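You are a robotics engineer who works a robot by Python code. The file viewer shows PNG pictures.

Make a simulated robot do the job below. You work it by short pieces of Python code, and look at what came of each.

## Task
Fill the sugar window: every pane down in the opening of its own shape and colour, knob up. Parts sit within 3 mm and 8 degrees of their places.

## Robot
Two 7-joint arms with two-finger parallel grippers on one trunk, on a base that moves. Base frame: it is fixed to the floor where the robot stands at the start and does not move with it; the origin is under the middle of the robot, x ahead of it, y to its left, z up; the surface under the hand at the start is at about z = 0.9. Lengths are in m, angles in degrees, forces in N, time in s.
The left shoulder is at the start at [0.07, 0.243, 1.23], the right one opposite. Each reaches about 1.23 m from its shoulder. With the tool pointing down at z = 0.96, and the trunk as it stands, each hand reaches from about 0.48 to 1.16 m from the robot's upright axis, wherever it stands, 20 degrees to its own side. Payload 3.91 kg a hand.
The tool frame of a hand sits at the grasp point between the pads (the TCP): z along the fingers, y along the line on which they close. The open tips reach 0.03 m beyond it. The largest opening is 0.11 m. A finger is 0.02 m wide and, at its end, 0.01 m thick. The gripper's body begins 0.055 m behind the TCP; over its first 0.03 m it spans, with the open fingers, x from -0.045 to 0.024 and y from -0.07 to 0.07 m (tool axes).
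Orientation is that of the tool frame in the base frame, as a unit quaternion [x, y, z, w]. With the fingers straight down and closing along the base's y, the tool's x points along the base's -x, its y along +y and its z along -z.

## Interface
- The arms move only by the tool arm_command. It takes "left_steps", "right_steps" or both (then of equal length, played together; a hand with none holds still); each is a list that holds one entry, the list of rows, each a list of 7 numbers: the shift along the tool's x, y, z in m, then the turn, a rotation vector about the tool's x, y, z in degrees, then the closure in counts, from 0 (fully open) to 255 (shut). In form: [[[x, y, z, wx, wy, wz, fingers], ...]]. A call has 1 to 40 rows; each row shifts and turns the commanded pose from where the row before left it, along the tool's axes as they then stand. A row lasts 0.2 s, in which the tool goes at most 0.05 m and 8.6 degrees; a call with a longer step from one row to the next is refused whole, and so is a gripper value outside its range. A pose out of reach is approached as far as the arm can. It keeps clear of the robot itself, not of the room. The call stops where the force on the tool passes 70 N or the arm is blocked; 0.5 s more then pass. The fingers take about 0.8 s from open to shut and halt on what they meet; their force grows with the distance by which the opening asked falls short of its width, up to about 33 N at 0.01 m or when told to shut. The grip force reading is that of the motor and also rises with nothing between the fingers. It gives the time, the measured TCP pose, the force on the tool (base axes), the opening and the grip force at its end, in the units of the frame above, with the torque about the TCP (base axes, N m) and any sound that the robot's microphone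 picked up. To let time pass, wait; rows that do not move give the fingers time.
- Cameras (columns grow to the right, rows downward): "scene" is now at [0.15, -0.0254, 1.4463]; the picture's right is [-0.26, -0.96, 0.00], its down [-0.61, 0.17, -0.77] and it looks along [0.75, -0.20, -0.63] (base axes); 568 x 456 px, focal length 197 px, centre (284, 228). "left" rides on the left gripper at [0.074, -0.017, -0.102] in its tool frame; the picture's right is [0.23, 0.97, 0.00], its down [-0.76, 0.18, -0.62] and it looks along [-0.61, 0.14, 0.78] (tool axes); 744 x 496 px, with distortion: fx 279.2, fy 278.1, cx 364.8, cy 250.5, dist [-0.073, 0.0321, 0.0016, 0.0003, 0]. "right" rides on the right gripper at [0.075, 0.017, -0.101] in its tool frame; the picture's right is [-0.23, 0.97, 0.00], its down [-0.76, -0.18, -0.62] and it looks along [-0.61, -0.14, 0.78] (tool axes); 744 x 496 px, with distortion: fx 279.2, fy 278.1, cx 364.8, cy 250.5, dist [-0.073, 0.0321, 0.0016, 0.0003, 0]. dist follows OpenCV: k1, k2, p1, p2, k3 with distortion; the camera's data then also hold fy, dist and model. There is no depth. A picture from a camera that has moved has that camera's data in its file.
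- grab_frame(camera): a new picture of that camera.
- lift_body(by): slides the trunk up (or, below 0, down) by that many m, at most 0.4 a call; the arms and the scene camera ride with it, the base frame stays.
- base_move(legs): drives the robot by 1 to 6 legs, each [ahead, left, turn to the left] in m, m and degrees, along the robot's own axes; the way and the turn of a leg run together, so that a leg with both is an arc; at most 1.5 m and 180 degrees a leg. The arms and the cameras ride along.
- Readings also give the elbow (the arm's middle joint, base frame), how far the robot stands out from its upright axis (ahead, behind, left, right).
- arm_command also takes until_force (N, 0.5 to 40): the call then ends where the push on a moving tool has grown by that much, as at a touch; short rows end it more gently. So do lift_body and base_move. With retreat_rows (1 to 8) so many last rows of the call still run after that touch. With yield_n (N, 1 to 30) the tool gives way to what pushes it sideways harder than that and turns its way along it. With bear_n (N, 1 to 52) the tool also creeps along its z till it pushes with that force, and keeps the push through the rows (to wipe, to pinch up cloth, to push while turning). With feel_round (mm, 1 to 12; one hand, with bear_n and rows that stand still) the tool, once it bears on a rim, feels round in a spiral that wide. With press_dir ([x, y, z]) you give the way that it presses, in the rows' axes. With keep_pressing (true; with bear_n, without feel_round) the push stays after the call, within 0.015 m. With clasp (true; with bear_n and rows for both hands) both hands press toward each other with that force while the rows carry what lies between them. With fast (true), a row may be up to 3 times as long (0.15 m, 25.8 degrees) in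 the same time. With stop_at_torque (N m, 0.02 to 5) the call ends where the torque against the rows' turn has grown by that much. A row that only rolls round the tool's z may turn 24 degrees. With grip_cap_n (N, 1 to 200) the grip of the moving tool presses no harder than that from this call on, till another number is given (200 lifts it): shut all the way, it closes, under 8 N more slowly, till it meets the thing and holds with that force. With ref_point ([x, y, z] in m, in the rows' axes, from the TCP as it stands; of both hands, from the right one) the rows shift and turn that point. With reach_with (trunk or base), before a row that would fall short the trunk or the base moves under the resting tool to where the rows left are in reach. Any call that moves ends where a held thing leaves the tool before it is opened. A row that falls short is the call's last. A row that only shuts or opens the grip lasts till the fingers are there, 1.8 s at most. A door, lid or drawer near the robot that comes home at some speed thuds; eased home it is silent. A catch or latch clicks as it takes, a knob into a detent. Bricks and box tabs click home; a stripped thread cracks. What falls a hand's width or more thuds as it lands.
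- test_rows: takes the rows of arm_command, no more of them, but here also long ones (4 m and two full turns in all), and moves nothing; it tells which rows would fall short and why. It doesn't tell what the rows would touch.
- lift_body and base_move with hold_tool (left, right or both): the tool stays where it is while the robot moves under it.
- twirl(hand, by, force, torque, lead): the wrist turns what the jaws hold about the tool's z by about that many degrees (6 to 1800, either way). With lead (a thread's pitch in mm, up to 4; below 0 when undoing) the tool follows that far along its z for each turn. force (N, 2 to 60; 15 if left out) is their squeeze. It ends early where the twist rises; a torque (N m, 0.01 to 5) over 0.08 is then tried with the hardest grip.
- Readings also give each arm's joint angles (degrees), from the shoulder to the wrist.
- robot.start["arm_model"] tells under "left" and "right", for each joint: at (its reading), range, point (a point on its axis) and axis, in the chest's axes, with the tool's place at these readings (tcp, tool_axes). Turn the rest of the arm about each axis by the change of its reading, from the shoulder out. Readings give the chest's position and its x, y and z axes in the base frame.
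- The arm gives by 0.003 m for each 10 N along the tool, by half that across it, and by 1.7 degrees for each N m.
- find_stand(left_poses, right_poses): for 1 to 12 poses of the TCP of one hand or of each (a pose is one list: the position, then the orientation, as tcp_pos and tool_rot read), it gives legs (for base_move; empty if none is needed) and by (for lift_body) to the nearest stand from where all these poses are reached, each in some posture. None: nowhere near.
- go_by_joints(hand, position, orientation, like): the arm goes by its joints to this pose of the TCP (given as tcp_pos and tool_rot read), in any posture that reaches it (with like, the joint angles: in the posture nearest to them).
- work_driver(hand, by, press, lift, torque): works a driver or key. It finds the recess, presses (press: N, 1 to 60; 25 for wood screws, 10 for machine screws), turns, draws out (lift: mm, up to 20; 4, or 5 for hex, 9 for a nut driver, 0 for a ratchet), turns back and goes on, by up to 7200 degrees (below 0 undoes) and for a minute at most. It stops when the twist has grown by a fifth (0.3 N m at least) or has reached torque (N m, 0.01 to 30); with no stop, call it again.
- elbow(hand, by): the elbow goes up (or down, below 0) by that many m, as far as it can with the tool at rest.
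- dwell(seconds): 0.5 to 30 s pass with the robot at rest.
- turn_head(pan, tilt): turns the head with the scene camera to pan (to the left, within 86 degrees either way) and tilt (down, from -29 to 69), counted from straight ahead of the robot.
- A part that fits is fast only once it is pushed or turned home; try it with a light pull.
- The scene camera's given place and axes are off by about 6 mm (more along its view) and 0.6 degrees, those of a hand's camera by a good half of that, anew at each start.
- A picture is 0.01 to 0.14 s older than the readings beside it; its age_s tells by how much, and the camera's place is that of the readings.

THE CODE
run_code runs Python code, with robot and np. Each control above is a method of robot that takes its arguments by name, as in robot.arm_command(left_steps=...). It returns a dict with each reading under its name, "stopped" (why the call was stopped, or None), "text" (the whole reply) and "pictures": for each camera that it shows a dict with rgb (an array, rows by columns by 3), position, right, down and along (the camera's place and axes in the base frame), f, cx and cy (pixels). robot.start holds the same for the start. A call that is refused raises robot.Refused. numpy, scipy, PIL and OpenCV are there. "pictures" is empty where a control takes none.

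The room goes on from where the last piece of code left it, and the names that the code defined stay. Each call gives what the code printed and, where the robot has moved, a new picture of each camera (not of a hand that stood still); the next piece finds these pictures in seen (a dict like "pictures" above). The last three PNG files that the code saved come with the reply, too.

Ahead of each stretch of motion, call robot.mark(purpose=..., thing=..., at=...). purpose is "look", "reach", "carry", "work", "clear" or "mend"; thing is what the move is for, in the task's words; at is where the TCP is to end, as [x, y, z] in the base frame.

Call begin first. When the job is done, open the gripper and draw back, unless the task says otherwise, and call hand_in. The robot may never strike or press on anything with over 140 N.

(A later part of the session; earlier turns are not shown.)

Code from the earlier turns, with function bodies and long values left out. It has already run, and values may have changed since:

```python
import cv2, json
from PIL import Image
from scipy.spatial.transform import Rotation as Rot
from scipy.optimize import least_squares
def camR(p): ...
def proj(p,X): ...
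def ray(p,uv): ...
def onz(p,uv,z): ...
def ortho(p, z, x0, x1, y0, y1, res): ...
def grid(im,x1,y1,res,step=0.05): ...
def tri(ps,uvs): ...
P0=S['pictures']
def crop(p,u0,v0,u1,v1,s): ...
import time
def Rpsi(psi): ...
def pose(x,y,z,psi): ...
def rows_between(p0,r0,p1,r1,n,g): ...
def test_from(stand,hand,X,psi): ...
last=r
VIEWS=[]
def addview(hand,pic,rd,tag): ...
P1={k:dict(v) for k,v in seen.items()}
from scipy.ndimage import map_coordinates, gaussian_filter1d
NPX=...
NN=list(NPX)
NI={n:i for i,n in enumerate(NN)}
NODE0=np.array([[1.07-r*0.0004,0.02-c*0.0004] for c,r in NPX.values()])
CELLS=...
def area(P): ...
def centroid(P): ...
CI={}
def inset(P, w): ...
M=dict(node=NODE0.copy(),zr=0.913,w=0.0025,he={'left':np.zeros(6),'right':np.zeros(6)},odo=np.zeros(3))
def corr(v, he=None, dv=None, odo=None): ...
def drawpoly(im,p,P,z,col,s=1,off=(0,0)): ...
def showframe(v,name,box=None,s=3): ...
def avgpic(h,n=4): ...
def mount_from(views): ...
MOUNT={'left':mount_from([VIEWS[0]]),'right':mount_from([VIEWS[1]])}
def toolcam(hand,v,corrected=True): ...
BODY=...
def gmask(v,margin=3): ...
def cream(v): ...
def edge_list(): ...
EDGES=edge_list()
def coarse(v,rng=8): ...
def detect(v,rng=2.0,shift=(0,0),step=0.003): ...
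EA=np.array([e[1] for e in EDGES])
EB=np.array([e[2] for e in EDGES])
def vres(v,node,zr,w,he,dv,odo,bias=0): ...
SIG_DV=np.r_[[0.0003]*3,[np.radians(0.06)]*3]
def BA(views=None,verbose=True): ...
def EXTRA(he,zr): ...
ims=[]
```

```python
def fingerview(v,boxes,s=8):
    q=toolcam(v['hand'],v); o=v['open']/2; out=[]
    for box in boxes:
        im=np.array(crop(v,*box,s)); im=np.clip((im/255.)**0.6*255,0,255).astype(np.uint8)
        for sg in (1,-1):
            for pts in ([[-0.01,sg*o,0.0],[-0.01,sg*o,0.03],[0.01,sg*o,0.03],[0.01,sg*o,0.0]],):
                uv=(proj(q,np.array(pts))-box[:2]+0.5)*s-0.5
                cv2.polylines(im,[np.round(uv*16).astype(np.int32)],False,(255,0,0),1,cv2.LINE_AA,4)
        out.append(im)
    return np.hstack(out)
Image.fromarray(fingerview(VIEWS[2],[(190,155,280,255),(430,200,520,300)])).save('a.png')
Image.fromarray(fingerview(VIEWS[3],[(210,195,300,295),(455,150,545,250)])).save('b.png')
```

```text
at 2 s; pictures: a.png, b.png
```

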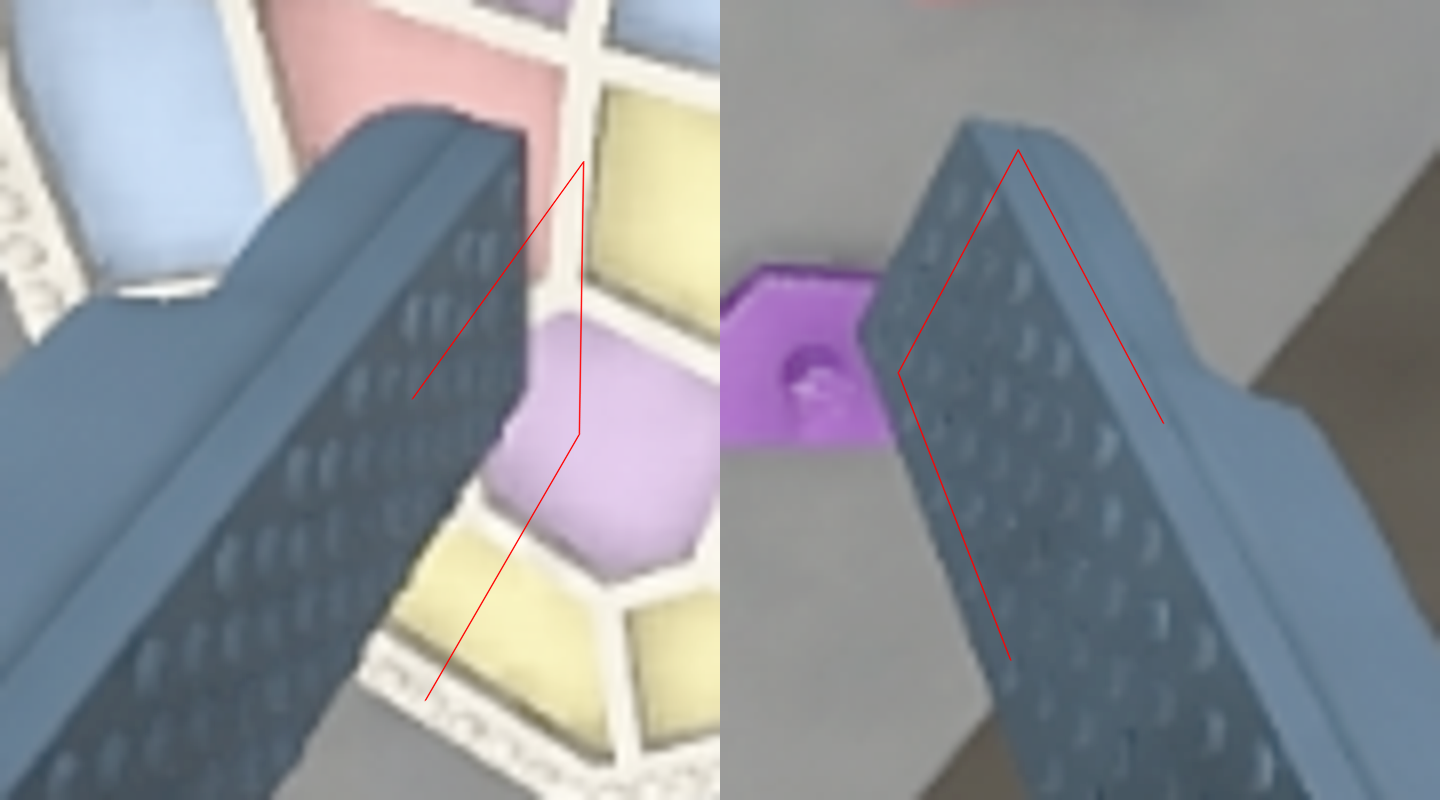

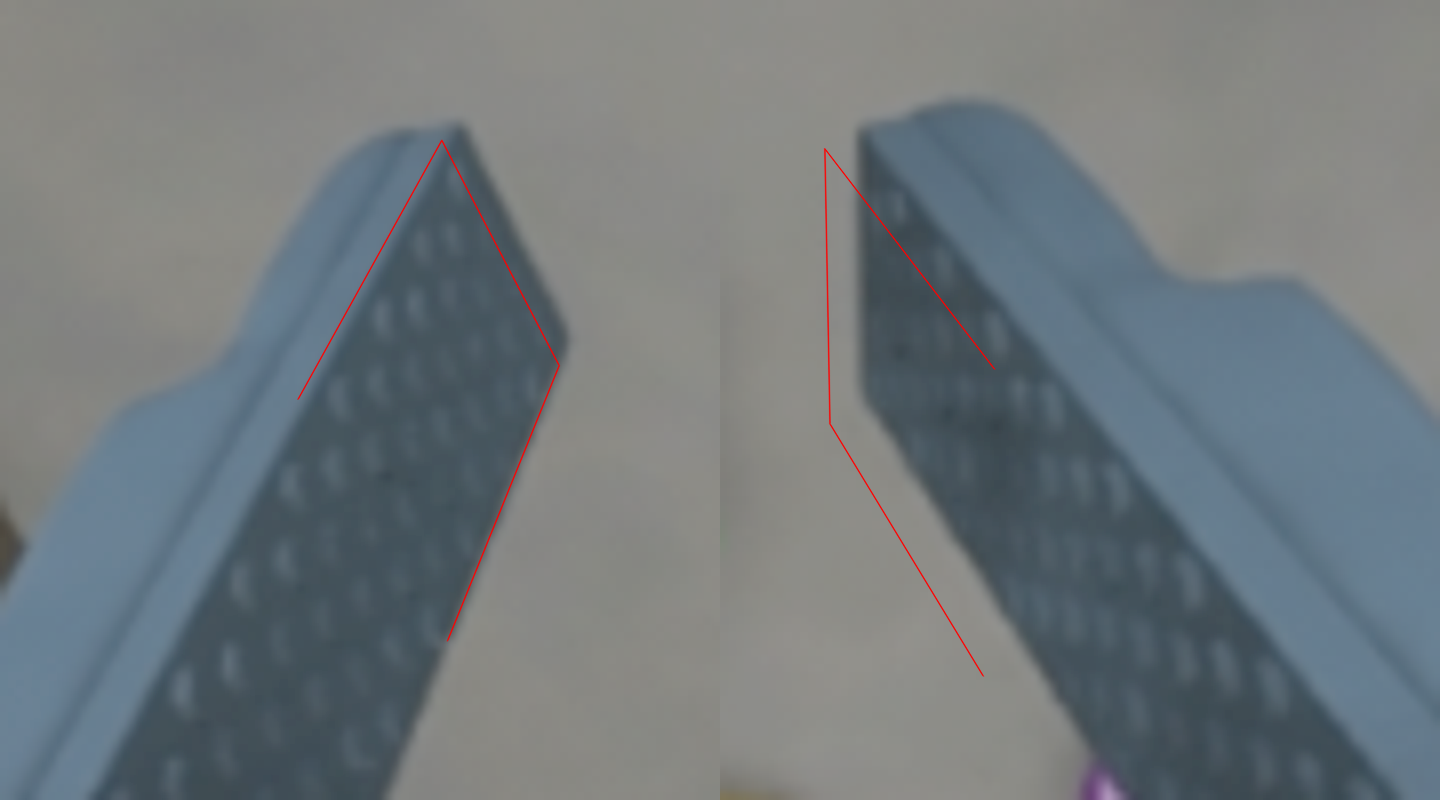

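```python
FPX={'left':np.array([(255.4,170.9),(255.5,203.25),(460.1,214.25),(446.6,241.1)]),'right':np.array([(267.5,209.6),(280.9,236.6),(471.6,165.4),(472.1,198.75)])}
FX=np.array([[0.0097,-0.055,0.03],[-0.0097,-0.055,0.03],[0.0097,0.055,0.03],[-0.0097,0.055,0.03]])
def fres(hand,he):
    t,Rm=MOUNT[hand]; C=Rm.as_matrix(); q={k:VIEWS[0][k] for k in ['f','fy','cx','cy','dist']}
    q['position']=t+C@he[:3]; q['right'],q['down'],q['along']=(C@Rot.from_rotvec(he[3:]).as_matrix()).T
    return (proj(q,FX)-FPX[hand]).ravel()
FSIG=0.7
def EXTRA(he,zr): return np.r_[fres('left',he['left']),fres('right',he['right'])]/FSIG
BA()
for h in FPX: print(fres(h,M['he'][h]))
def opening(k): return inset(M['node'][CI[k]],M['w'])
for k in CI: 
    P=opening(k); print(k,centroid(P),round(area(P)*1e6),len(P))
```

```text
zr 0.9135 +-0.0007 w 0.00306 bias 0.04 odo [ 0.0005  0.0006 -0.0028] node sd 0.00058
left he mm [2.6  0.01 0.12] deg [ 0.01 -0.03 -0.13] sd [0.29 0.3  0.45] [0.08 0.08 0.06]
right he mm [-0.52  3.69  0.23] deg [ 0.43 -0.27  0.2 ] sd [0.29 0.31 0.45] [0.08 0.08 0.06]
   left start 865 mad px 0.09 [-0.09  0.36  0.03] [-0.07  0.01 -0.07]
   right start 539 mad px 0.09 [-0.05 -0.14 -0.3 ] [ 0.04  0.02 -0.02]
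   left drive 1042 mad px 0.09 [-0.01 -0.46  0.02] [ 0.08 -0.02  0.06]
   right drive 529 mad px 0.10 [0.15 0.21 0.23] [-0.03 -0.02  0.04]
[ 0.0835 -0.4879 -0.0169  0.5176  0.4457 -0.0867 -0.1739  0.4319]
[-0.176  -0.2094  0.5595  0.4687 -0.2462 -0.3433 -0.3998  0.0618]
G1 [ 0.7337 -0.0629] 3134 4
G2 [ 0.7272 -0.1227] 2942 5
P1 [ 0.7037 -0.1729] 2473 5
G3 [ 0.6877 -0.2264] 2082 4
R1 [ 0.7946 -0.0774] 3836 6
G4 [ 0.7717 -0.1513] 2633 6
R2 [ 0.741  -0.2199] 3146 6
P2 [ 0.8509 -0.0997] 2577 5
B1 [ 0.8262 -0.1463] 2484 5
P3 [ 0.8066 -0.198 ] 2644 5
R3 [ 0.7909 -0.2523] 3171 5
B3 [ 0.9013 -0.1004] 2635 5
Y1 [ 0.8832 -0.1629] 2692 6
R4 [ 0.865  -0.2208] 2939 6
B2 [ 0.8567 -0.2718] 2545 5
Y2 [ 0.9455 -0.1421] 2959 6
P4 [ 0.9273 -0.2008] 2629 6
B4 [ 0.9174 -0.2615] 2590 6
Y3 [ 0.9824 -0.1835] 1819 5
Y4 [ 0.9715 -0.2366] 2081 6
at 2 s; pictures: none, as the robot has not moved
```

```python
PANES=dict(r1=(0.652,0.08),g1=(0.755,0.12),g2=(0.805,0.2),p1=(0.825,0.033),r2=(0.885,0.135),r3=(0.962,-0.013),p2=(1.01,0.10),p3=(1.045,-0.045),r4=(1.14,0.018),y1=(1.12,-0.17),
b1=(0.575,-0.415),g3=(0.60,-0.565),b2=(0.755,-0.365),g4=(0.825,-0.505),y2=(0.865,-0.415),y3=(0.933,-0.52),p4=(0.945,-0.41),y4=(0.99,-0.59),b3=(1.04,-0.395),b4=(1.09,-0.265))
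def rot2(a): a=np.radians(a); return np.array([[np.cos(a),-np.sin(a)],[np.sin(a),np.cos(a)]])
def shape(k,c):
    P=opening(k); Q=inset(P,c); return Q-centroid(Q)
def sat(rgb):
    f=rgb.astype(np.float32); return (f.max(2)-f.min(2))/(f.max(2)+40)
def contour_pts(v,p,xy,thr=0.24):
    uv=proj(p,np.r_[xy,0.905])
    if not(-10<uv[0]<v['rgb'].shape[1]+10 and -10<uv[1]<v['rgb'].shape[0]): return None
    up=4; s=cv2.resize(sat(v['rgb']),None,fx=up,fy=up,interpolation=cv2.INTER_LINEAR)
    gm=gmask(v,2) if 'hand' in v else np.zeros(v['rgb'].shape[:2],np.uint8)
    gm=gm.copy(); gm[:2]=1;gm[-2:]=1;gm[:,:2]=1;gm[:,-2:]=1
    g4=cv2.resize(gm,None,fx=up,fy=up,interpolation=cv2.INTER_NEAREST)
    m=((s>thr)&(g4==0)).astype(np.uint8)
    cs,_=cv2.findContours(m,cv2.RETR_EXTERNAL,cv2.CHAIN_APPROX_NONE); best=None
    for c in cs:
        if len(c)<60: continue
        d=cv2.pointPolygonTest(c,tuple(map(float,(uv+0.5)*up-0.5)),True)
        if d>-8 and (best is None or d>best[0]): best=(d,c)
    if best is None: return None
    c=best[1][:,0,:]; g5=cv2.dilate(g4,np.ones((7,7),np.uint8)); c=c[g5[c[:,1],c[:,0]]==0][::3]
    return (c+0.5)/up-0.5 if len(c)>15 else None
def hull_dist(H,pts):
    h=H[cv2.convexHull(H.astype(np.float32),returnPoints=False)[:,0]]
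    if area(h)<0: h=h[::-1]
    t=np.roll(h,-1,0)-h; t/=np.linalg.norm(t,axis=1)[:,None]+1e-12
    return ((pts[:,None,0]-h[None,:,0])*t[None,:,1]-(pts[:,None,1]-h[None,:,1])*t[None,:,0]).max(1)
def undist(p,uv):
    c=ray(p,uv)@camR(p).T; return c[:,:2]/c[:,2:]*p['f']
def pin(p,X):
    c=(X-p['position'])@camR(p).T; return c[:,:2]/c[:,2:]*p['f']
def prism(P,x,z0,z1):
    Q=P@rot2(x[2]).T+np.array(x[:2]); return np.r_[np.c_[Q,np.full(len(Q),z0)],np.c_[Q,np.full(len(Q),z1)]]
SCV=[dict(P0['scene']),dict(P1['scene'])]; SCV[1]['rgb']=avgpic('scene',6)['rgb']
PD={}
for n,xy in PANES.items():
    data=[]
    for v in VIEWS+SCV:
        p=corr(v) if 'hand' in v else v
        c=contour_pts(v,p,xy)
        if c is not None: data.append((p,undist(p,c),'hand' in v))
    PD[n]=data
def fitpane(n,k,c=0.0015,z0=0.9,z1=0.906,starts=range(0,360,30)):
    P=shape(k,c); data=PD[n]; ns=sum(not d[2] for d in data)
    def f(x):
        out=[];j=3
        for p,pts,ishand in data:
            xx=np.array(x[:3])
            if not ishand: xx[:2]+=x[j:j+2]; out.append(x[j:j+2]/0.004); j+=2
            out.append(hull_dist(pin(p,prism(P,xx,z0,z1)),pts))
        return np.concatenate(out)
    best=None
    for a in starts:
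        s=least_squares(f,np.r_[PANES[n],a,np.zeros(2*ns)],x_scale=np.r_[1e-3,1e-3,2,[1e-3]*(2*ns)],loss='soft_l1',f_scale=0.5,max_nfev=25)
        if best is None or s.cost<best.cost: best=s
    return best.cost/len(best.fun),best.x[:3]
FIT={}
t0=time.time()
for n in PANES:
    res={k:fitpane(n,k) for k in CI if k[0].lower()==n[0]}
    k=min(res,key=lambda k:res[k][0]); FIT[n]=(k,res[k][1])
    print(n,k,res[k][1],[d[2] for d in PD[n]].count(True),{a:round(b[0],3) for a,b in res.items()})
print(time.time()-t0)
```

```text
r1 R3 [ 0.6512  0.0803 78.6262] 1 {'R1': np.float64(0.543), 'R2': np.float64(0.436), 'R3': np.float64(0.146), 'R4': np.float64(0.59)}
g1 G2 [ 0.7544  0.1187 -4.9056] 2 {'G1': np.float64(0.713), 'G2': np.float64(0.081), 'G3': np.float64(1.258), 'G4': np.float64(0.628)}
g2 G3 [ 0.8055  0.1976 77.9665] 2 {'G1': np.float64(0.825), 'G2': np.float64(0.795), 'G3': np.float64(0.084), 'G4': np.float64(0.601)}
p1 P4 [  0.8266   0.0335 172.1519] 3 {'P1': np.float64(0.448), 'P2': np.float64(0.843), 'P3': np.float64(0.29), 'P4': np.float64(0.044)}
r2 R1 [  0.8863   0.1338 292.5303] 2 {'R1': np.float64(0.107), 'R2': np.float64(0.887), 'R3': np.float64(0.756), 'R4': np.float64(0.998)}
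r3 R4 [ 0.9631 -0.0126 91.0943] 1 {'R1': np.float64(0.433), 'R2': np.float64(0.345), 'R3': np.float64(0.223), 'R4': np.float64(0.065)}
p2 P3 [  1.0125   0.0945 106.7827] 2 {'P1': np.float64(0.219), 'P2': np.float64(0.314), 'P3': np.float64(0.031), 'P4': np.float64(0.224)}
p3 P2 [  1.044   -0.046  264.5333] 1 {'P1': np.float64(0.4), 'P2': np.float64(0.06), 'P3': np.float64(0.394), 'P4': np.float64(0.47)}
r4 R2 [ 1.1485  0.0242 21.2828] 0 {'R1': np.float64(0.098), 'R2': np.float64(0.04), 'R3': np.float64(0.07), 'R4': np.float64(0.138)}
y1 Y2 [ 1.1226 -0.1761 26.5076] 1 {'Y1': np.float64(0.265), 'Y2': np.float64(0.184), 'Y3': np.float64(0.559), 'Y4': np.float64(0.413)}
b1 B1 [  0.5738  -0.4151 367.7468] 1 {'B1': np.float64(0.215), 'B3': np.float64(0.764), 'B2': np.float64(0.752), 'B4': np.float64(0.676)}
g3 G4 [ 0.6007 -0.5639 -6.7127] 2 {'G1': np.float64(0.77), 'G2': np.float64(0.56), 'G3': np.float64(1.61), 'G4': np.float64(0.108)}
b2 B2 [  0.7526  -0.3645 -27.6331] 3 {'B1': np.float64(0.826), 'B3': np.float64(0.81), 'B2': np.float64(0.162), 'B4': np.float64(0.995)}
g4 G1 [  0.8218  -0.5064 280.5867] 3 {'G1': np.float64(0.053), 'G2': np.float64(0.757), 'G3': np.float64(1.441), 'G4': np.float64(0.79)}
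y2 Y4 [  0.8631  -0.4165 179.4194] 2 {'Y1': np.float64(0.667), 'Y2': np.float64(0.707), 'Y3': np.float64(0.29), 'Y4': np.float64(0.177)}
y3 Y1 [  0.9299  -0.5209 175.6157] 2 {'Y1': np.float64(1.055), 'Y2': np.float64(1.1), 'Y3': np.float64(1.696), 'Y4': np.float64(1.492)}
p4 P1 [  0.9484  -0.4111 354.2947] 1 {'P1': np.float64(0.025), 'P2': np.float64(0.213), 'P3': np.float64(0.179), 'P4': np.float64(0.121)}
y4 Y3 [ 1.002  -0.5978 90.1699] 1 {'Y1': np.float64(19.42), 'Y2': np.float64(19.324), 'Y3': np.float64(19.22), 'Y4': np.float64(20.251)}
b3 B4 [ 1.038  -0.3985 -2.4245] 1 {'B1': np.float64(0.277), 'B3': np.float64(0.289), 'B2': np.float64(0.329), 'B4': np.float64(0.135)}
b4 B3 [ 1.096  -0.2626 -1.3197] 0 {'B1': np.float64(0.149), 'B3': np.float64(0.08), 'B2': np.float64(0.155), 'B4': np.float64(0.106)}
104.00137042999268
at 2 s; pictures: none, as the robot has not moved
```

```python
for n in ['y3','y4']: PD[n]=[d for d in PD[n] if d[2]]
for n in ['y3','y4']:
    res={k:fitpane(n,k) for k in CI if k[0].lower()==n[0]}
    k=min(res,key=lambda k:res[k][0]); FIT[n]=(k,res[k][1]); print(n,k,{a:(round(b[0],3),b[1]) for a,b in res.items()})
print({k:fitpane('y1',k) for k in ['Y3']})
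good=['g1','g2','p1','r2','g4','b2','r3','p3','g3','p2']
def fj(x):
    out=[]
    for i,n in enumerate(good):
        P=shape(FIT[n][0],x[0])
        for p,pts,ish in PD[n]:
            if ish: out.append(hull_dist(pin(p,prism(P,x[4+3*i:7+3*i],x[1],x[2])),pts)-x[3])
    return np.concatenate(out)
s=least_squares(fj,np.r_[0.0015,0.9,0.906,0,np.concatenate([FIT[n][1] for n in good])],x_scale=np.r_[1e-3,1e-3,1e-3,1,[1e-3,1e-3,2]*len(good)],loss='soft_l1',f_scale=0.3)
print(s.x[:4],np.median(np.abs(s.fun)))
v=VIEWS[2];p=corr(v);im=np.array(crop(v,0,0,600,320,3))
for n,(k,x) in FIT.items(): drawpoly(im,p,shape(k,0.0015)@rot2(x[2]).T+x[:2],0.906,(255,255,255),3)
Image.fromarray(im).save('a.png')
Image.fromarray(np.hstack([ortho(corr(VIEWS[3]),0.905,1.05,1.2,-0.3,-0.1,0.0004),ortho(SCV[1],0.905,1.05,1.2,-0.3,-0.1,0.0004),ortho(corr(VIEWS[2]),0.905,1.05,1.2,-0.3,-0.1,0.0004)])).save('b.png')
```

```text
y3 Y1 {'Y1': (np.float64(0.235), array([  0.9299,  -0.5209, 175.4986])), 'Y2': (np.float64(0.351), array([  0.9313,  -0.5209, 299.1573])), 'Y3': (np.float64(1.298), array([  0.9271,  -0.5189, 283.8183])), 'Y4': (np.float64(0.909), array([ 0.9274, -0.5176, -9.0209]))}
y4 Y2 {'Y1': (np.float64(0.66), array([ 0.9913, -0.5884, 37.9143])), 'Y2': (np.float64(0.305), array([  0.9916,  -0.5883, 173.9897])), 'Y3': (np.float64(1.538), array([  0.9933,  -0.5841, 149.5545])), 'Y4': (np.float64(1.293), array([  0.9942,  -0.5853, 218.474 ]))}
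{'Y3': (np.float64(0.5585418939675848), array([ 1.1197, -0.171 , 15.4988]))}
[-0.0271  0.8996  0.9061 -0.8017] 0.21865142703925255
at 2 s; pictures: a.png, b.png
```

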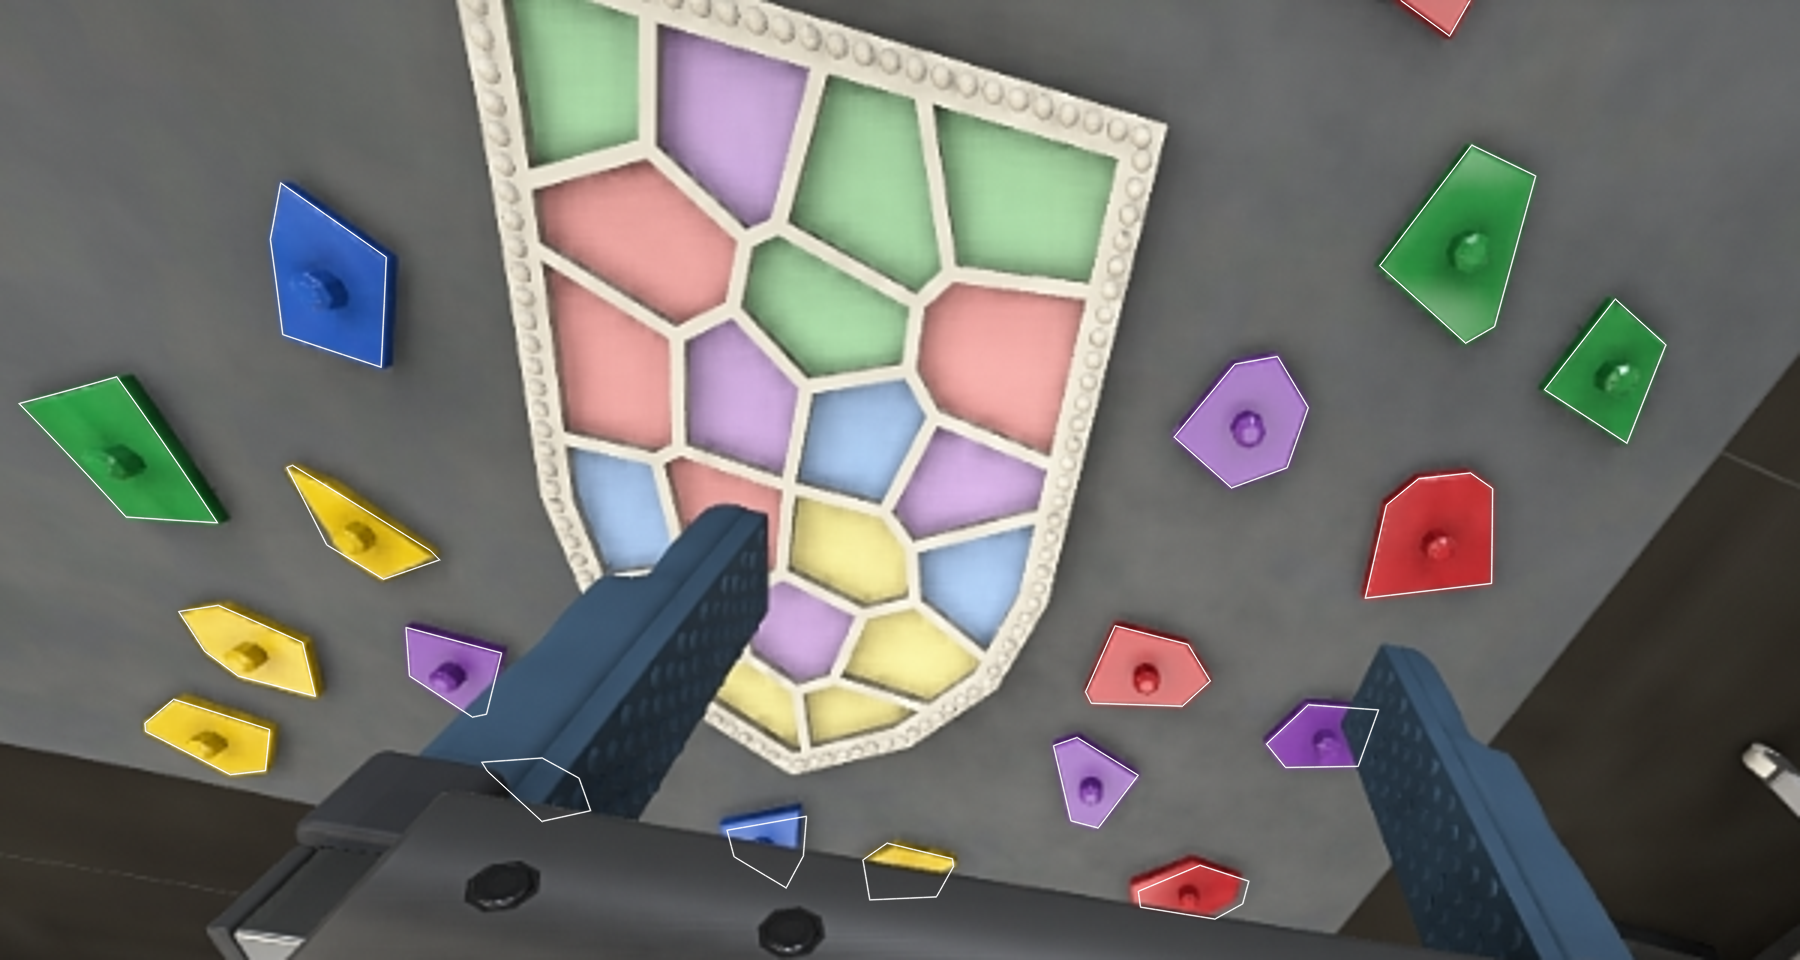

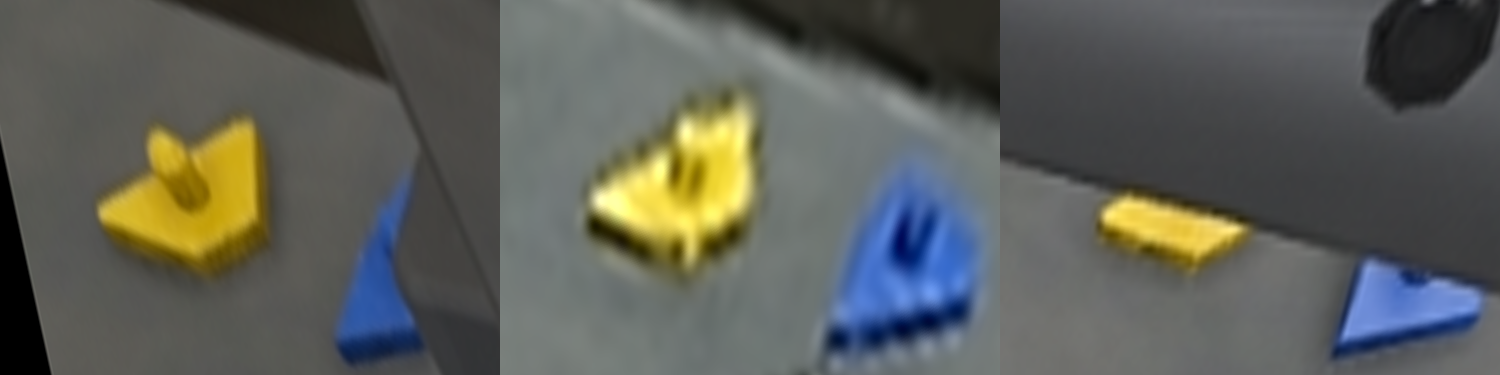

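```python
def inset(P,w):
    if w>=0:
        Q=[np.array(q) for q in P]
    else:
        c=P.mean(0); Q=[c+np.array(d) for d in [(-.2,-.2),(.2,-.2),(.2,.2),(-.2,.2)]]
    for a,b in zip(P,np.roll(P,-1,0)):
        t=(b-a)/np.linalg.norm(b-a); n=np.array([-t[1],t[0]]); out=[]
        for i in range(len(Q)):
            p,q=Q[i],Q[(i+1)%len(Q)]; dp=(p-a)@n-w; dq=(q-a)@n-w
            if dp>=0: out.append(p)
            if (dp>=0)!=(dq>=0): out.append(p+(q-p)*dp/(dp-dq))
        Q=out
    return np.array(Q)
FIT['y1']=('Y3',np.array([1.1197,-0.171,15.5]))
# wall profile: sample along the vertical wall facing the camera
for v in VIEWS:
    p=corr(v); gm=gmask(v); zs=np.arange(0.917,0.899,-0.0005); acc=[]
    for k in CI:
        P=opening(k)
        for a,b in zip(P,np.roll(P,-1,0)):
            L_=np.linalg.norm(b-a); t=(b-a)/L_; n=np.array([-t[1],t[0]]); m=(a+b)/2
            d=p['position']-np.r_[m,0.91]
            if L_<0.03 or (d[:2]@n)/d[2]<0.7: continue
            uv=proj(p,np.array([[list(m+t*o)+[z] for o in np.linspace(-0.006,0.006,7)] for z in zs]))
            if uv.min()<3 or uv[...,0].max()>740 or gm[uv[...,1].astype(int),uv[...,0].astype(int)].any(): continue
            f=v['rgb'].astype(float); pr=np.stack([map_coordinates(f[...,c],[uv[...,1],uv[...,0]],order=1).mean(1) for c in range(3)],1)
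            acc.append(pr.mean(1))
    if acc:
        a=np.mean(acc,0); print(v['hand'],v['tag'],len(acc)); print([(round(z*1e3,1),int(g)) for z,g in zip(zs,a)])
def knobview(v,n,s=10,h=0.014,r=0.007):
    p=corr(v);k,x=FIT[n]; c=proj(p,np.r_[x[:2],0.91]).astype(int); box=[c[0]-30,max(0,c[1]-25),c[0]+30,max(0,c[1]-25)+50]
    im=np.array(crop(v,*box,s)); a=np.radians(np.arange(0,360,30)); C=np.c_[np.cos(a),np.sin(a)]*r+x[:2]
    drawpoly(im,p,C,0.906,(255,255,255),s,box[:2]); drawpoly(im,p,C*0.7+0.3*x[:2],0.906+h,(0,0,0),s,box[:2])
    return im
Image.fromarray(np.hstack([knobview(VIEWS[2],'g4'),knobview(VIEWS[1],'p1'),knobview(VIEWS[3],'y1')])).save('a.png')
```

```text
left start 13
[(np.float64(917.0), 232), (np.float64(916.5), 233), (np.float64(916.0), 233), (np.float64(915.5), 231), (np.float64(915.0), 227), (np.float64(914.5), 217), (np.float64(914.0), 201), (np.float64(913.5), 180), (np.float64(913.0), 157), (np.float64(912.5), 139), (np.float64(912.0), 127), (np.float64(911.5), 120), (np.float64(911.0), 117), (np.float64(910.5), 115), (np.float64(910.0), 115), (np.float64(909.5), 115), (np.float64(909.0), 115), (np.float64(908.5), 117), (np.float64(908.0), 120), (np.float64(907.5), 126), (np.float64(907.0), 134), (np.float64(906.5), 143), (np.float64(906.0), 151), (np.float64(905.5), 156), (np.float64(905.0), 160), (np.float64(904.5), 162), (np.float64(904.0), 163), (np.float64(903.5), 165), (np.float64(903.0), 166), (np.float64(902.5), 167), (np.float64(902.0), 169), (np.float64(901.5), 170), (np.float64(901.0), 172), (np.float64(900.5), 174), (np.float64(900.0), 175), (np.float64(899.5), 177), (np.float64(899.0), 179)]
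right start 2
[(np.float64(917.0), 192), (np.float64(916.5), 194), (np.float64(916.0), 194), (np.float64(915.5), 194), (np.float64(915.0), 190), (np.float64(914.5), 180), (np.float64(914.0), 167), (np.float64(913.5), 151), (np.float64(913.0), 136), (np.float64(912.5), 123), (np.float64(912.0), 115), (np.float64(911.5), 110), (np.float64(911.0), 109), (np.float64(910.5), 108), (np.float64(910.0), 108), (np.float64(909.5), 108), (np.float64(909.0), 108), (np.float64(908.5), 108), (np.float64(908.0), 111), (np.float64(907.5), 115), (np.float64(907.0), 120), (np.float64(906.5), 127), (np.float64(906.0), 132), (np.float64(905.5), 137), (np.float64(905.0), 140), (np.float64(904.5), 142), (np.float64(904.0), 144), (np.float64(903.5), 146), (np.float64(903.0), 148), (np.float64(902.5), 149), (np.float64(902.0), 150), (np.float64(901.5), 152), (np.float64(901.0), 153), (np.float64(900.5), 155), (np.float64(900.0), 156), (np.float64(899.5), 157), (np.float64(899.0), 158)]
left drive 2
[(np.float64(917.0), 227), (np.float64(916.5), 227), (np.float64(916.0), 225), (np.float64(915.5), 220), (np.float64(915.0), 212), (np.float64(914.5), 201), (np.float64(914.0), 188), (np.float64(913.5), 173), (np.float64(913.0), 157), (np.float64(912.5), 143), (np.float64(912.0), 130), (np.float64(911.5), 119), (np.float64(911.0), 111), (np.float64(910.5), 107), (np.float64(910.0), 105), (np.float64(909.5), 106), (np.float64(909.0), 109), (np.float64(908.5), 114), (np.float64(908.0), 122), (np.float64(907.5), 131), (np.float64(907.0), 142), (np.float64(906.5), 153), (np.float64(906.0), 163), (np.float64(905.5), 171), (np.float64(905.0), 177), (np.float64(904.5), 182), (np.float64(904.0), 184), (np.float64(903.5), 185), (np.float64(903.0), 186), (np.float64(902.5), 187), (np.float64(902.0), 187), (np.float64(901.5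), 188), (np.float64(901.0), 189), (np.float64(900.5), 190), (np.float64(900.0), 192), (np.float64(899.5), 193), (np.float64(899.0), 195)]
right drive 8
[(np.float64(917.0), 191), (np.float64(916.5), 192), (np.float64(916.0), 192), (np.float64(915.5), 192), (np.float64(915.0), 189), (np.float64(914.5), 182), (np.float64(914.0), 170), (np.float64(913.5), 154), (np.float64(913.0), 138), (np.float64(912.5), 124), (np.float64(912.0), 115), (np.float64(911.5), 111), (np.float64(911.0), 108), (np.float64(910.5), 107), (np.float64(910.0), 106), (np.float64(909.5), 106), (np.float64(909.0), 106), (np.float64(908.5), 107), (np.float64(908.0), 109), (np.float64(907.5), 114), (np.float64(907.0), 121), (np.float64(906.5), 128), (np.float64(906.0), 135), (np.float64(905.5), 140), (np.float64(905.0), 143), (np.float64(904.5), 146), (np.float64(904.0), 148), (np.float64(903.5), 149), (np.float64(903.0), 151), (np.float64(902.5), 153), (np.float64(902.0), 154), (np.float64(901.5), 156), (np.float64(901.0), 157), (np.float64(900.5), 159), (np.float64(900.0), 160), (np.float64(899.5), 162), (np.float64(899.0), 163)]
at 2 s; pictures: a.png
```

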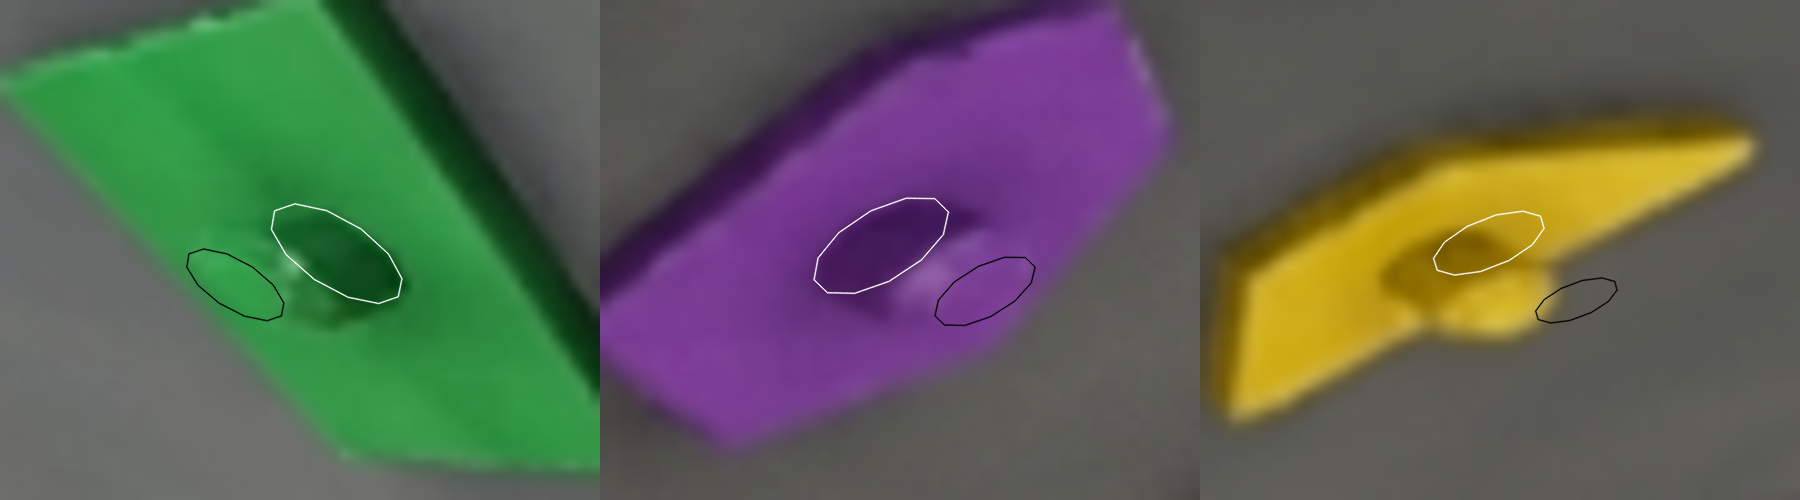

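```python
def cnt(op): return float(np.clip(round(255*(1-op/0.11)),0,255))
def psi_of(R):
    y=R.apply([0,1,0]); return np.degrees(np.arctan2(y[1],y[0]))-90
def wrap(a): return (a+180)%360-180
ST={'left':dict(psi=-14.7,g=0.),'right':dict(psi=-14.8,g=0.)}
def cur(hand):
    R=Rot.from_quat(last[hand+'_tool_rot']); ps=ST[hand]['psi']+wrap(psi_of(R)-ST[hand]['psi'])
    return np.array(last[hand+'_tcp_pos'],float),R,ps
def to_rows(p,r,poses):
    rows=[]
    for pn,rn,g in poses:
        rows.append([float(a) for a in list(r.inv().apply(pn-p))+list(np.degrees((r.inv()*rn).as_rotvec()))+[g]]); p,r=pn,rn
    return rows
def prof(t,a=0.25):
    # trapezoid speed profile, 0..1
    t=np.clip(t,0,1); v=1/(1-a)
    return np.where(t<a,v*t*t/(2*a),np.where(t>1-a,1-v*(1-t)**2/(2*a),v*(t-a/2)))
def ss(t): t=np.clip(t,0,1); return t*t*(3-2*t)
def plan_fly(hand,X,psi,g1=None,zc=None,lift=0,tail=0,vmax=0.043,wmax=8.2,gdelay=0,start=None):
    p0,r0,ps0=start or cur(hand); X=np.array(X,float); g0=ST[hand]['g']; g1=g0 if g1 is None else g1
    tilt=(r0*Rpsi(ps0).inv()).as_rotvec()
    dist=np.linalg.norm((X-p0)[:2] if zc else X-p0)
    for nh in range(3,41):
        a=min(0.35,2.5/nh); n=nh+lift+tail; poses=[]
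        for i in range(1,n+1):
            s=float(prof((i-lift)/nh,a)); p=p0+(X-p0)*s
            if zc: p[2]=p0[2]+(zc-p0[2])*ss(i/(lift+2))+(X[2]-zc)*ss((i-(n-tail-2))/(tail+2))
            poses.append((p,Rot.from_rotvec(tilt*(1-s))*Rpsi(ps0+(psi-ps0)*s),g0 if i<=gdelay else round(g0+(g1-g0)*min(1,(i-gdelay)/max(1,min(6,n-gdelay-1))))))
        rows=to_rows(p0,r0,poses); A=np.array(rows)
        if np.linalg.norm(A[:,:3],axis=1).max()<=vmax and np.linalg.norm(A[:,3:6],axis=1).max()<=wmax: return rows
    raise Exception('too long')
LOG=[]
def send(hand,rows,psi=None,target=None,**kw):
    global last
    r=robot.arm_command(**{hand+'_steps':[rows]},**kw); last=r
    ST[hand]['g']=rows[-1][6]
    if psi is not None: ST[hand]['psi']=psi
    p,R,ps=cur(hand); LOG.append((hand,rows,target,psi,{k:v for k,v in r.items() if k!='pictures'}))
    tl=np.degrees((R*Rpsi(ps).inv()).as_rotvec())[:2]
    print('%s t=%.1f n=%d pos'%(hand,r['clock'],len(rows)),p,'psi %.2f'%ps,'tilt',tl.round(2),'err mm',None if target is None else ((p-target)*1e3).round(1),'F',r[hand+'_force'],'open',r[hand+'_opening'],'gf',r[hand+'_grip_force'],'j7',r[hand+'_joint angles'][6],'stopped:',r['stopped'])
    extra=[l for l in r['text'].split('\n') if any(w in l.lower() for w in ['sound','heard','short','thud','click','crack'])]
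    if extra: print(extra)
    return r
def look(hand,tag,n=3):
    return addview(hand,avgpic(hand,n),last,tag)
def check(hand,rows):
    t=robot.test_rows(**{hand+'_steps':[rows]})['text']
    if 'every row is in reach' not in t: raise Exception(t)
d=M['node'][NI['A']]-M['node'][NI['E']]; WAX=np.degrees(np.arctan2(d[1],d[0]))-90; print('window axis',WAX)
k,x=FIT['g1']; psi=WAX+x[2]; X=np.r_[x[:2],0.975]
rows=plan_fly('left',X,psi,cnt(0.034)); check('left',rows)
robot.mark(purpose="reach",thing="green pane",at=[float(x[0]),float(x[1]),0.938])
send('left',rows,psi,X)
v=look('left','pre g1')
crop(v,260,110,460,290,6).save('a.png')
```

```text
window axis -15.834712457721295
left t=5.0 n=9 pos [0.754  0.1202 0.9757] psi -20.62 tilt [0.06 0.34] err mm [-0.4  1.5  0.7] F [-0.5, 0.7, -0.7] open 0.034 gf 0.0 j7 -121.9 stopped: None
at 5 s; pictures: scene, left, a.png
```

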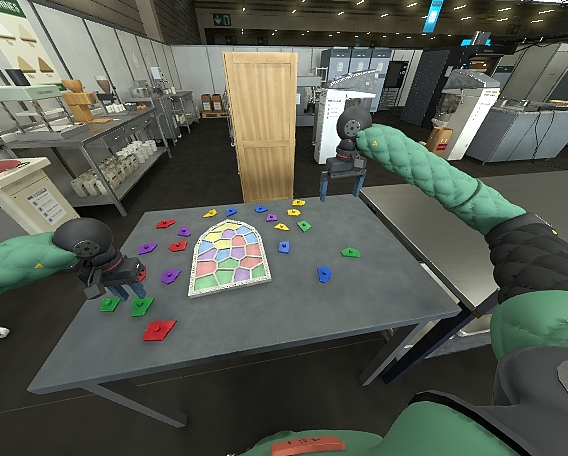

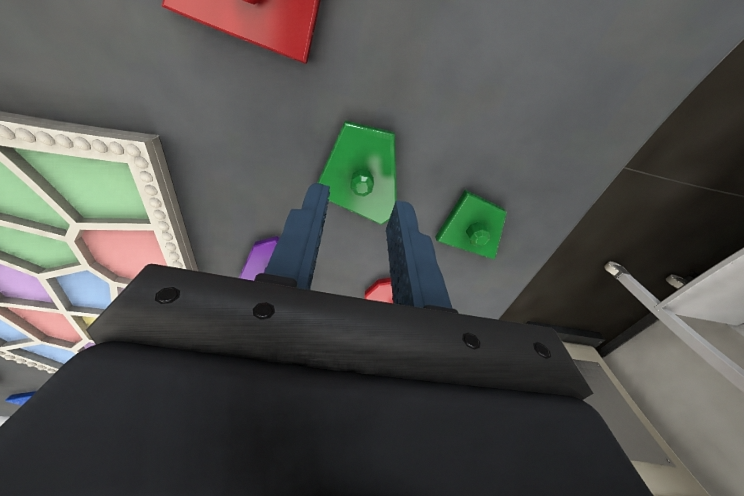

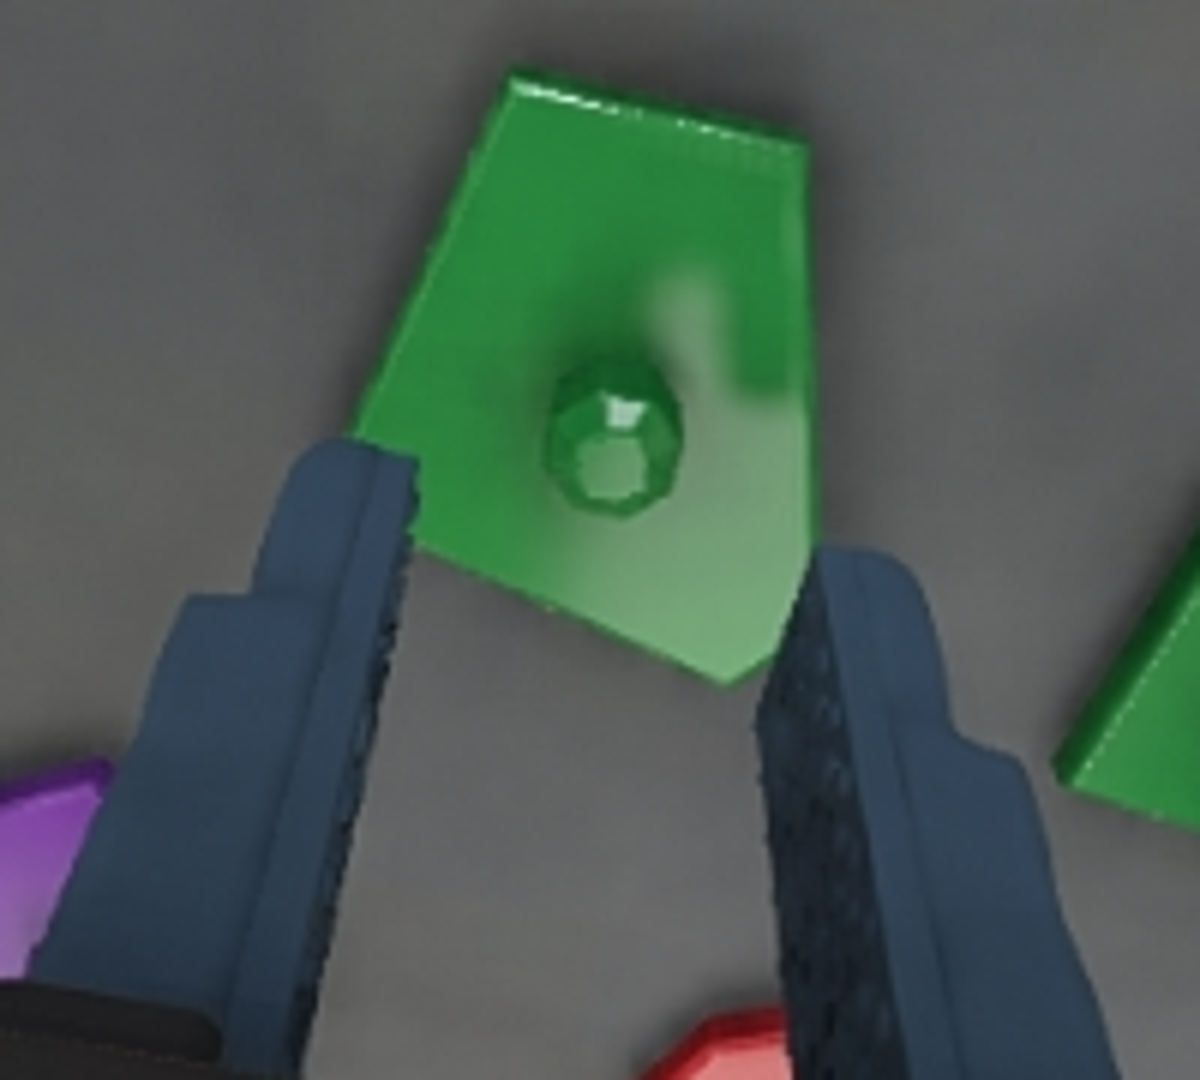

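```python
ZT=0.900;TH=0.006;CL=0.0012
def add_frame_obs(v):
    sft=coarse(v,4); n=detect(v,2.0,sft); return sft,n
print(add_frame_obs(v)); BA(verbose=False); detect(v,1.5); BA()
def place3(P,x,z):
    # x: X,Y,theta,(tilt about x, tilt about y in deg); polygon at height z
    Q=np.c_[P@rot2(x[2]).T,np.zeros(len(P))]
    return Q+[x[0],x[1],z]
def pane_obs(v,p,P,x,z0,rng,mode,gm):
    f=v['rgb'].astype(np.float32); obs=[]; sl=np.arange(-rng-2.5,rng+2.51,0.25)
    sig=((f.max(2)-f.min(2))/(f.max(2)+15))[...,None]*255 if mode=='sat' else f
    B=place3(P,x,z0)
    for i in range(len(P)):
        a,b=B[i],B[(i+1)%len(P)]; Ln=np.linalg.norm(b-a)
        if Ln<0.006: continue
        t=(b-a)/Ln; n=np.array([t[1],-t[0],0]); top=(p['position']-a)@n<0
        for s in np.linspace(0.002,Ln-0.002,max(2,int(Ln/0.0015))):
            X=a+t*s+[0,0,(TH-0.0005) if top else 0.0003]; u=proj(p,X); tt=proj(p,X+t*1e-4)-u; tt/=np.linalg.norm(tt); no=proj(p,X+n*1e-4)-u
            nn=np.array([-tt[1],tt[0]]); sc=nn@no; nn*=np.sign(sc)
            if not(8<u[0]<735 and 8<u[1]<487) or gm[int(u[1]),int(u[0])]: continue
            U=u[None,None]+sl[None,:,None]*nn+np.array([-1,0,1])[:,None,None]*tt
            pr=np.stack([map_coordinates(sig[...,c],[U[...,1],U[...,0]],order=1).mean(0) for c in range(sig.shape[2])],1)
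            g=gaussian_filter1d(pr,2.0,axis=0,order=1)*4
            if mode=='sat': gr=-g[:,0]
            else:
                ch=g-g.mean(1,keepdims=True); gr=np.sqrt((ch**2).sum(1)*2+np.maximum(g.mean(1),0)**2*0.5)
            lo,hi=10,len(sl)-10; j=lo+np.argmax(gr[lo:hi])
            if j in(lo,hi-1) or gr[j]<5: continue
            den=gr[j-1]-2*gr[j]+gr[j+1]; dj=0.5*(gr[j-1]-gr[j+1])/den if den<0 else 0
            e=u+(sl[j]+dj*0.25)*nn
            obs.append((i,top,e[0],e[1],abs(sc)/1e-4))
    return np.array(obs).reshape(-1,5)
def pane_res(p,P,x,z0,obs,grow=0):
    d=ray(p,obs[:,2:4]); z=z0+np.where(obs[:,1]>0,TH-0.0005,0.0003); X=p['position']+d*((z-p['position'][2])/d[:,2])[:,None]
    B=place3(P,x,0); i=obs[:,0].astype(int); a=B[i]; t=B[(i+1)%len(P)]-a; t/=np.linalg.norm(t,axis=1)[:,None]
    return ((X[:,0]-a[:,0])*t[:,1]-(X[:,1]-a[:,1])*t[:,0]-grow)*obs[:,4]
def fit_pane(v,k,x0,z0,rngs=(6,3,2),p=None,modes=('sat','sat','rgb')):
    p=p or corr(v); P=shape(k,CL); gm=gmask(v,3); x=np.r_[x0[:3],0.]
    for rng,mode in zip(rngs,modes):
        obs=pane_obs(v,p,P,x,z0,rng,mode,gm)
        s=least_squares(lambda y:np.r_[pane_res(p,P,y,z0,obs,y[3]),y[3]/0.0003],x,x_scale=[1e-3,1e-3,1,1e-3],loss='cauchy',f_scale=0.5 if rng<3 else 1.0); x=s.x
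    r=s.fun[:-1]; ed={int(i):(int((obs[:,0]==i).sum()),round(float(np.median(r[obs[:,0]==i])),2)) for i in np.unique(obs[:,0])}
    return x[:3],dict(grow=round(x[3]*1e3,2),mad=round(1.48*float(np.median(np.abs(r))),2),inl=round(float((np.abs(r)<0.7).mean()),2),n=len(r),ed=ed),obs
def octa(x,af,ph=0):
    a=np.radians(WAX+x[2]+22.5+ph+45*np.arange(8)); return np.c_[np.cos(a),np.sin(a)]*af/2/np.cos(np.pi/8)+x[:2]
def showpane(v,k,x,z0,obs=None,s=5,half=80,knob=False,p=None,op=False):
    p=p or corr(v); c=proj(p,np.r_[x[:2],z0]).astype(int); box=[max(0,c[0]-half),max(0,c[1]-half)]; box+=[min(744,box[0]+2*half),min(496,box[1]+2*half)]
    im=np.array(crop(v,*box,s)); Q=shape(k,CL)@rot2(x[2]).T+x[:2]
    drawpoly(im,p,Q,z0+TH-0.0005,(255,255,255),s,box[:2])
    if op: drawpoly(im,p,opening(k),M['zr'],(0,0,0),s,box[:2])
    if knob:
        drawpoly(im,p,octa(x,knob[0]),z0+TH,(255,255,255),s,box[:2]);drawpoly(im,p,octa(x,knob[0]),z0+TH+knob[1],(255,255,0),s,box[:2]);drawpoly(im,p,octa(x,knob[2]),z0+TH+knob[3],(255,0,0),s,box[:2])
    if obs is not None:
        for o in obs: cv2.circle(im,tuple(np.round((o[2:4]-box[:2]+0.5)*s-0.5).astype(int)),1,(255,0,255),-1)
    return im
x,info,obs=fit_pane(v,'G2',FIT['g1'][1],ZT); print(x,info)
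x2,info2,obs2=fit_pane(v,'G3',FIT['g2'][1],ZT); print(x2,info2)
Image.fromarray(showpane(v,'G2',x,ZT,obs,s=6,half=65)).save('a.png')
Image.fromarray(np.hstack([showpane(v,'G2',x,ZT,s=16,half=25,knob=(0.014,0.008,0.008,0.011)),showpane(v,'G3',x2,ZT,s=16,half=25,knob=(0.014,0.008,0.008,0.011))])).save('b.png')
Image.fromarray(np.hstack([ortho(corr(v),0.916,x[0]-0.015,x[0]+0.015,x[1]-0.015,x[1]+0.015,0.00005),ortho(corr(v),0.916,x2[0]-0.015,x2[0]+0.015,x2[1]-0.015,x2[1]+0.015,0.00005)])).save('c.png')
```

```text
(array([1., 0.]), 278)
zr 0.9134 +-0.0005 w 0.00304 bias 0.06 odo [ 0.0005  0.0005 -0.0026] node sd 0.00044
left he mm [ 2.65 -0.04  0.12] deg [-0.01 -0.05 -0.14] sd [0.27 0.26 0.44] [0.06 0.06 0.05]
right he mm [-0.5   3.68  0.22] deg [ 0.43 -0.28  0.2 ] sd [0.27 0.29 0.43] [0.08 0.07 0.06]
   left start 865 mad px 0.09 [-0.09  0.34  0.05] [-0.06  0.02 -0.06]
   right start 539 mad px 0.09 [-0.05 -0.15 -0.3 ] [ 0.05  0.02 -0.02]
   left drive 1042 mad px 0.09 [ 0.01 -0.48  0.03] [ 0.09 -0.    0.06]
   right drive 529 mad px 0.11 [0.14 0.23 0.22] [-0.04 -0.02  0.04]
   left pre g1 280 mad px 0.09 [-0.    0.03 -0.03] [-0.01 -0.03 -0.01]
[ 0.7551  0.1188 -4.8187] {'grow': np.float64(0.13), 'mad': 0.2, 'inl': 1.0, 'n': 100, 'ed': {0: (20, 0.1), 1: (27, -0.05), 2: (27, 0.08), 4: (26, -0.04)}}
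[ 0.806   0.1976 78.5149] {'grow': np.float64(0.07), 'mad': 0.12, 'inl': 1.0, 'n': 107, 'ed': {0: (24, 0.08), 1: (31, -0.06), 2: (29, 0.08), 3: (23, -0.09)}}
at 5 s; pictures: a.png, b.png, c.png
```

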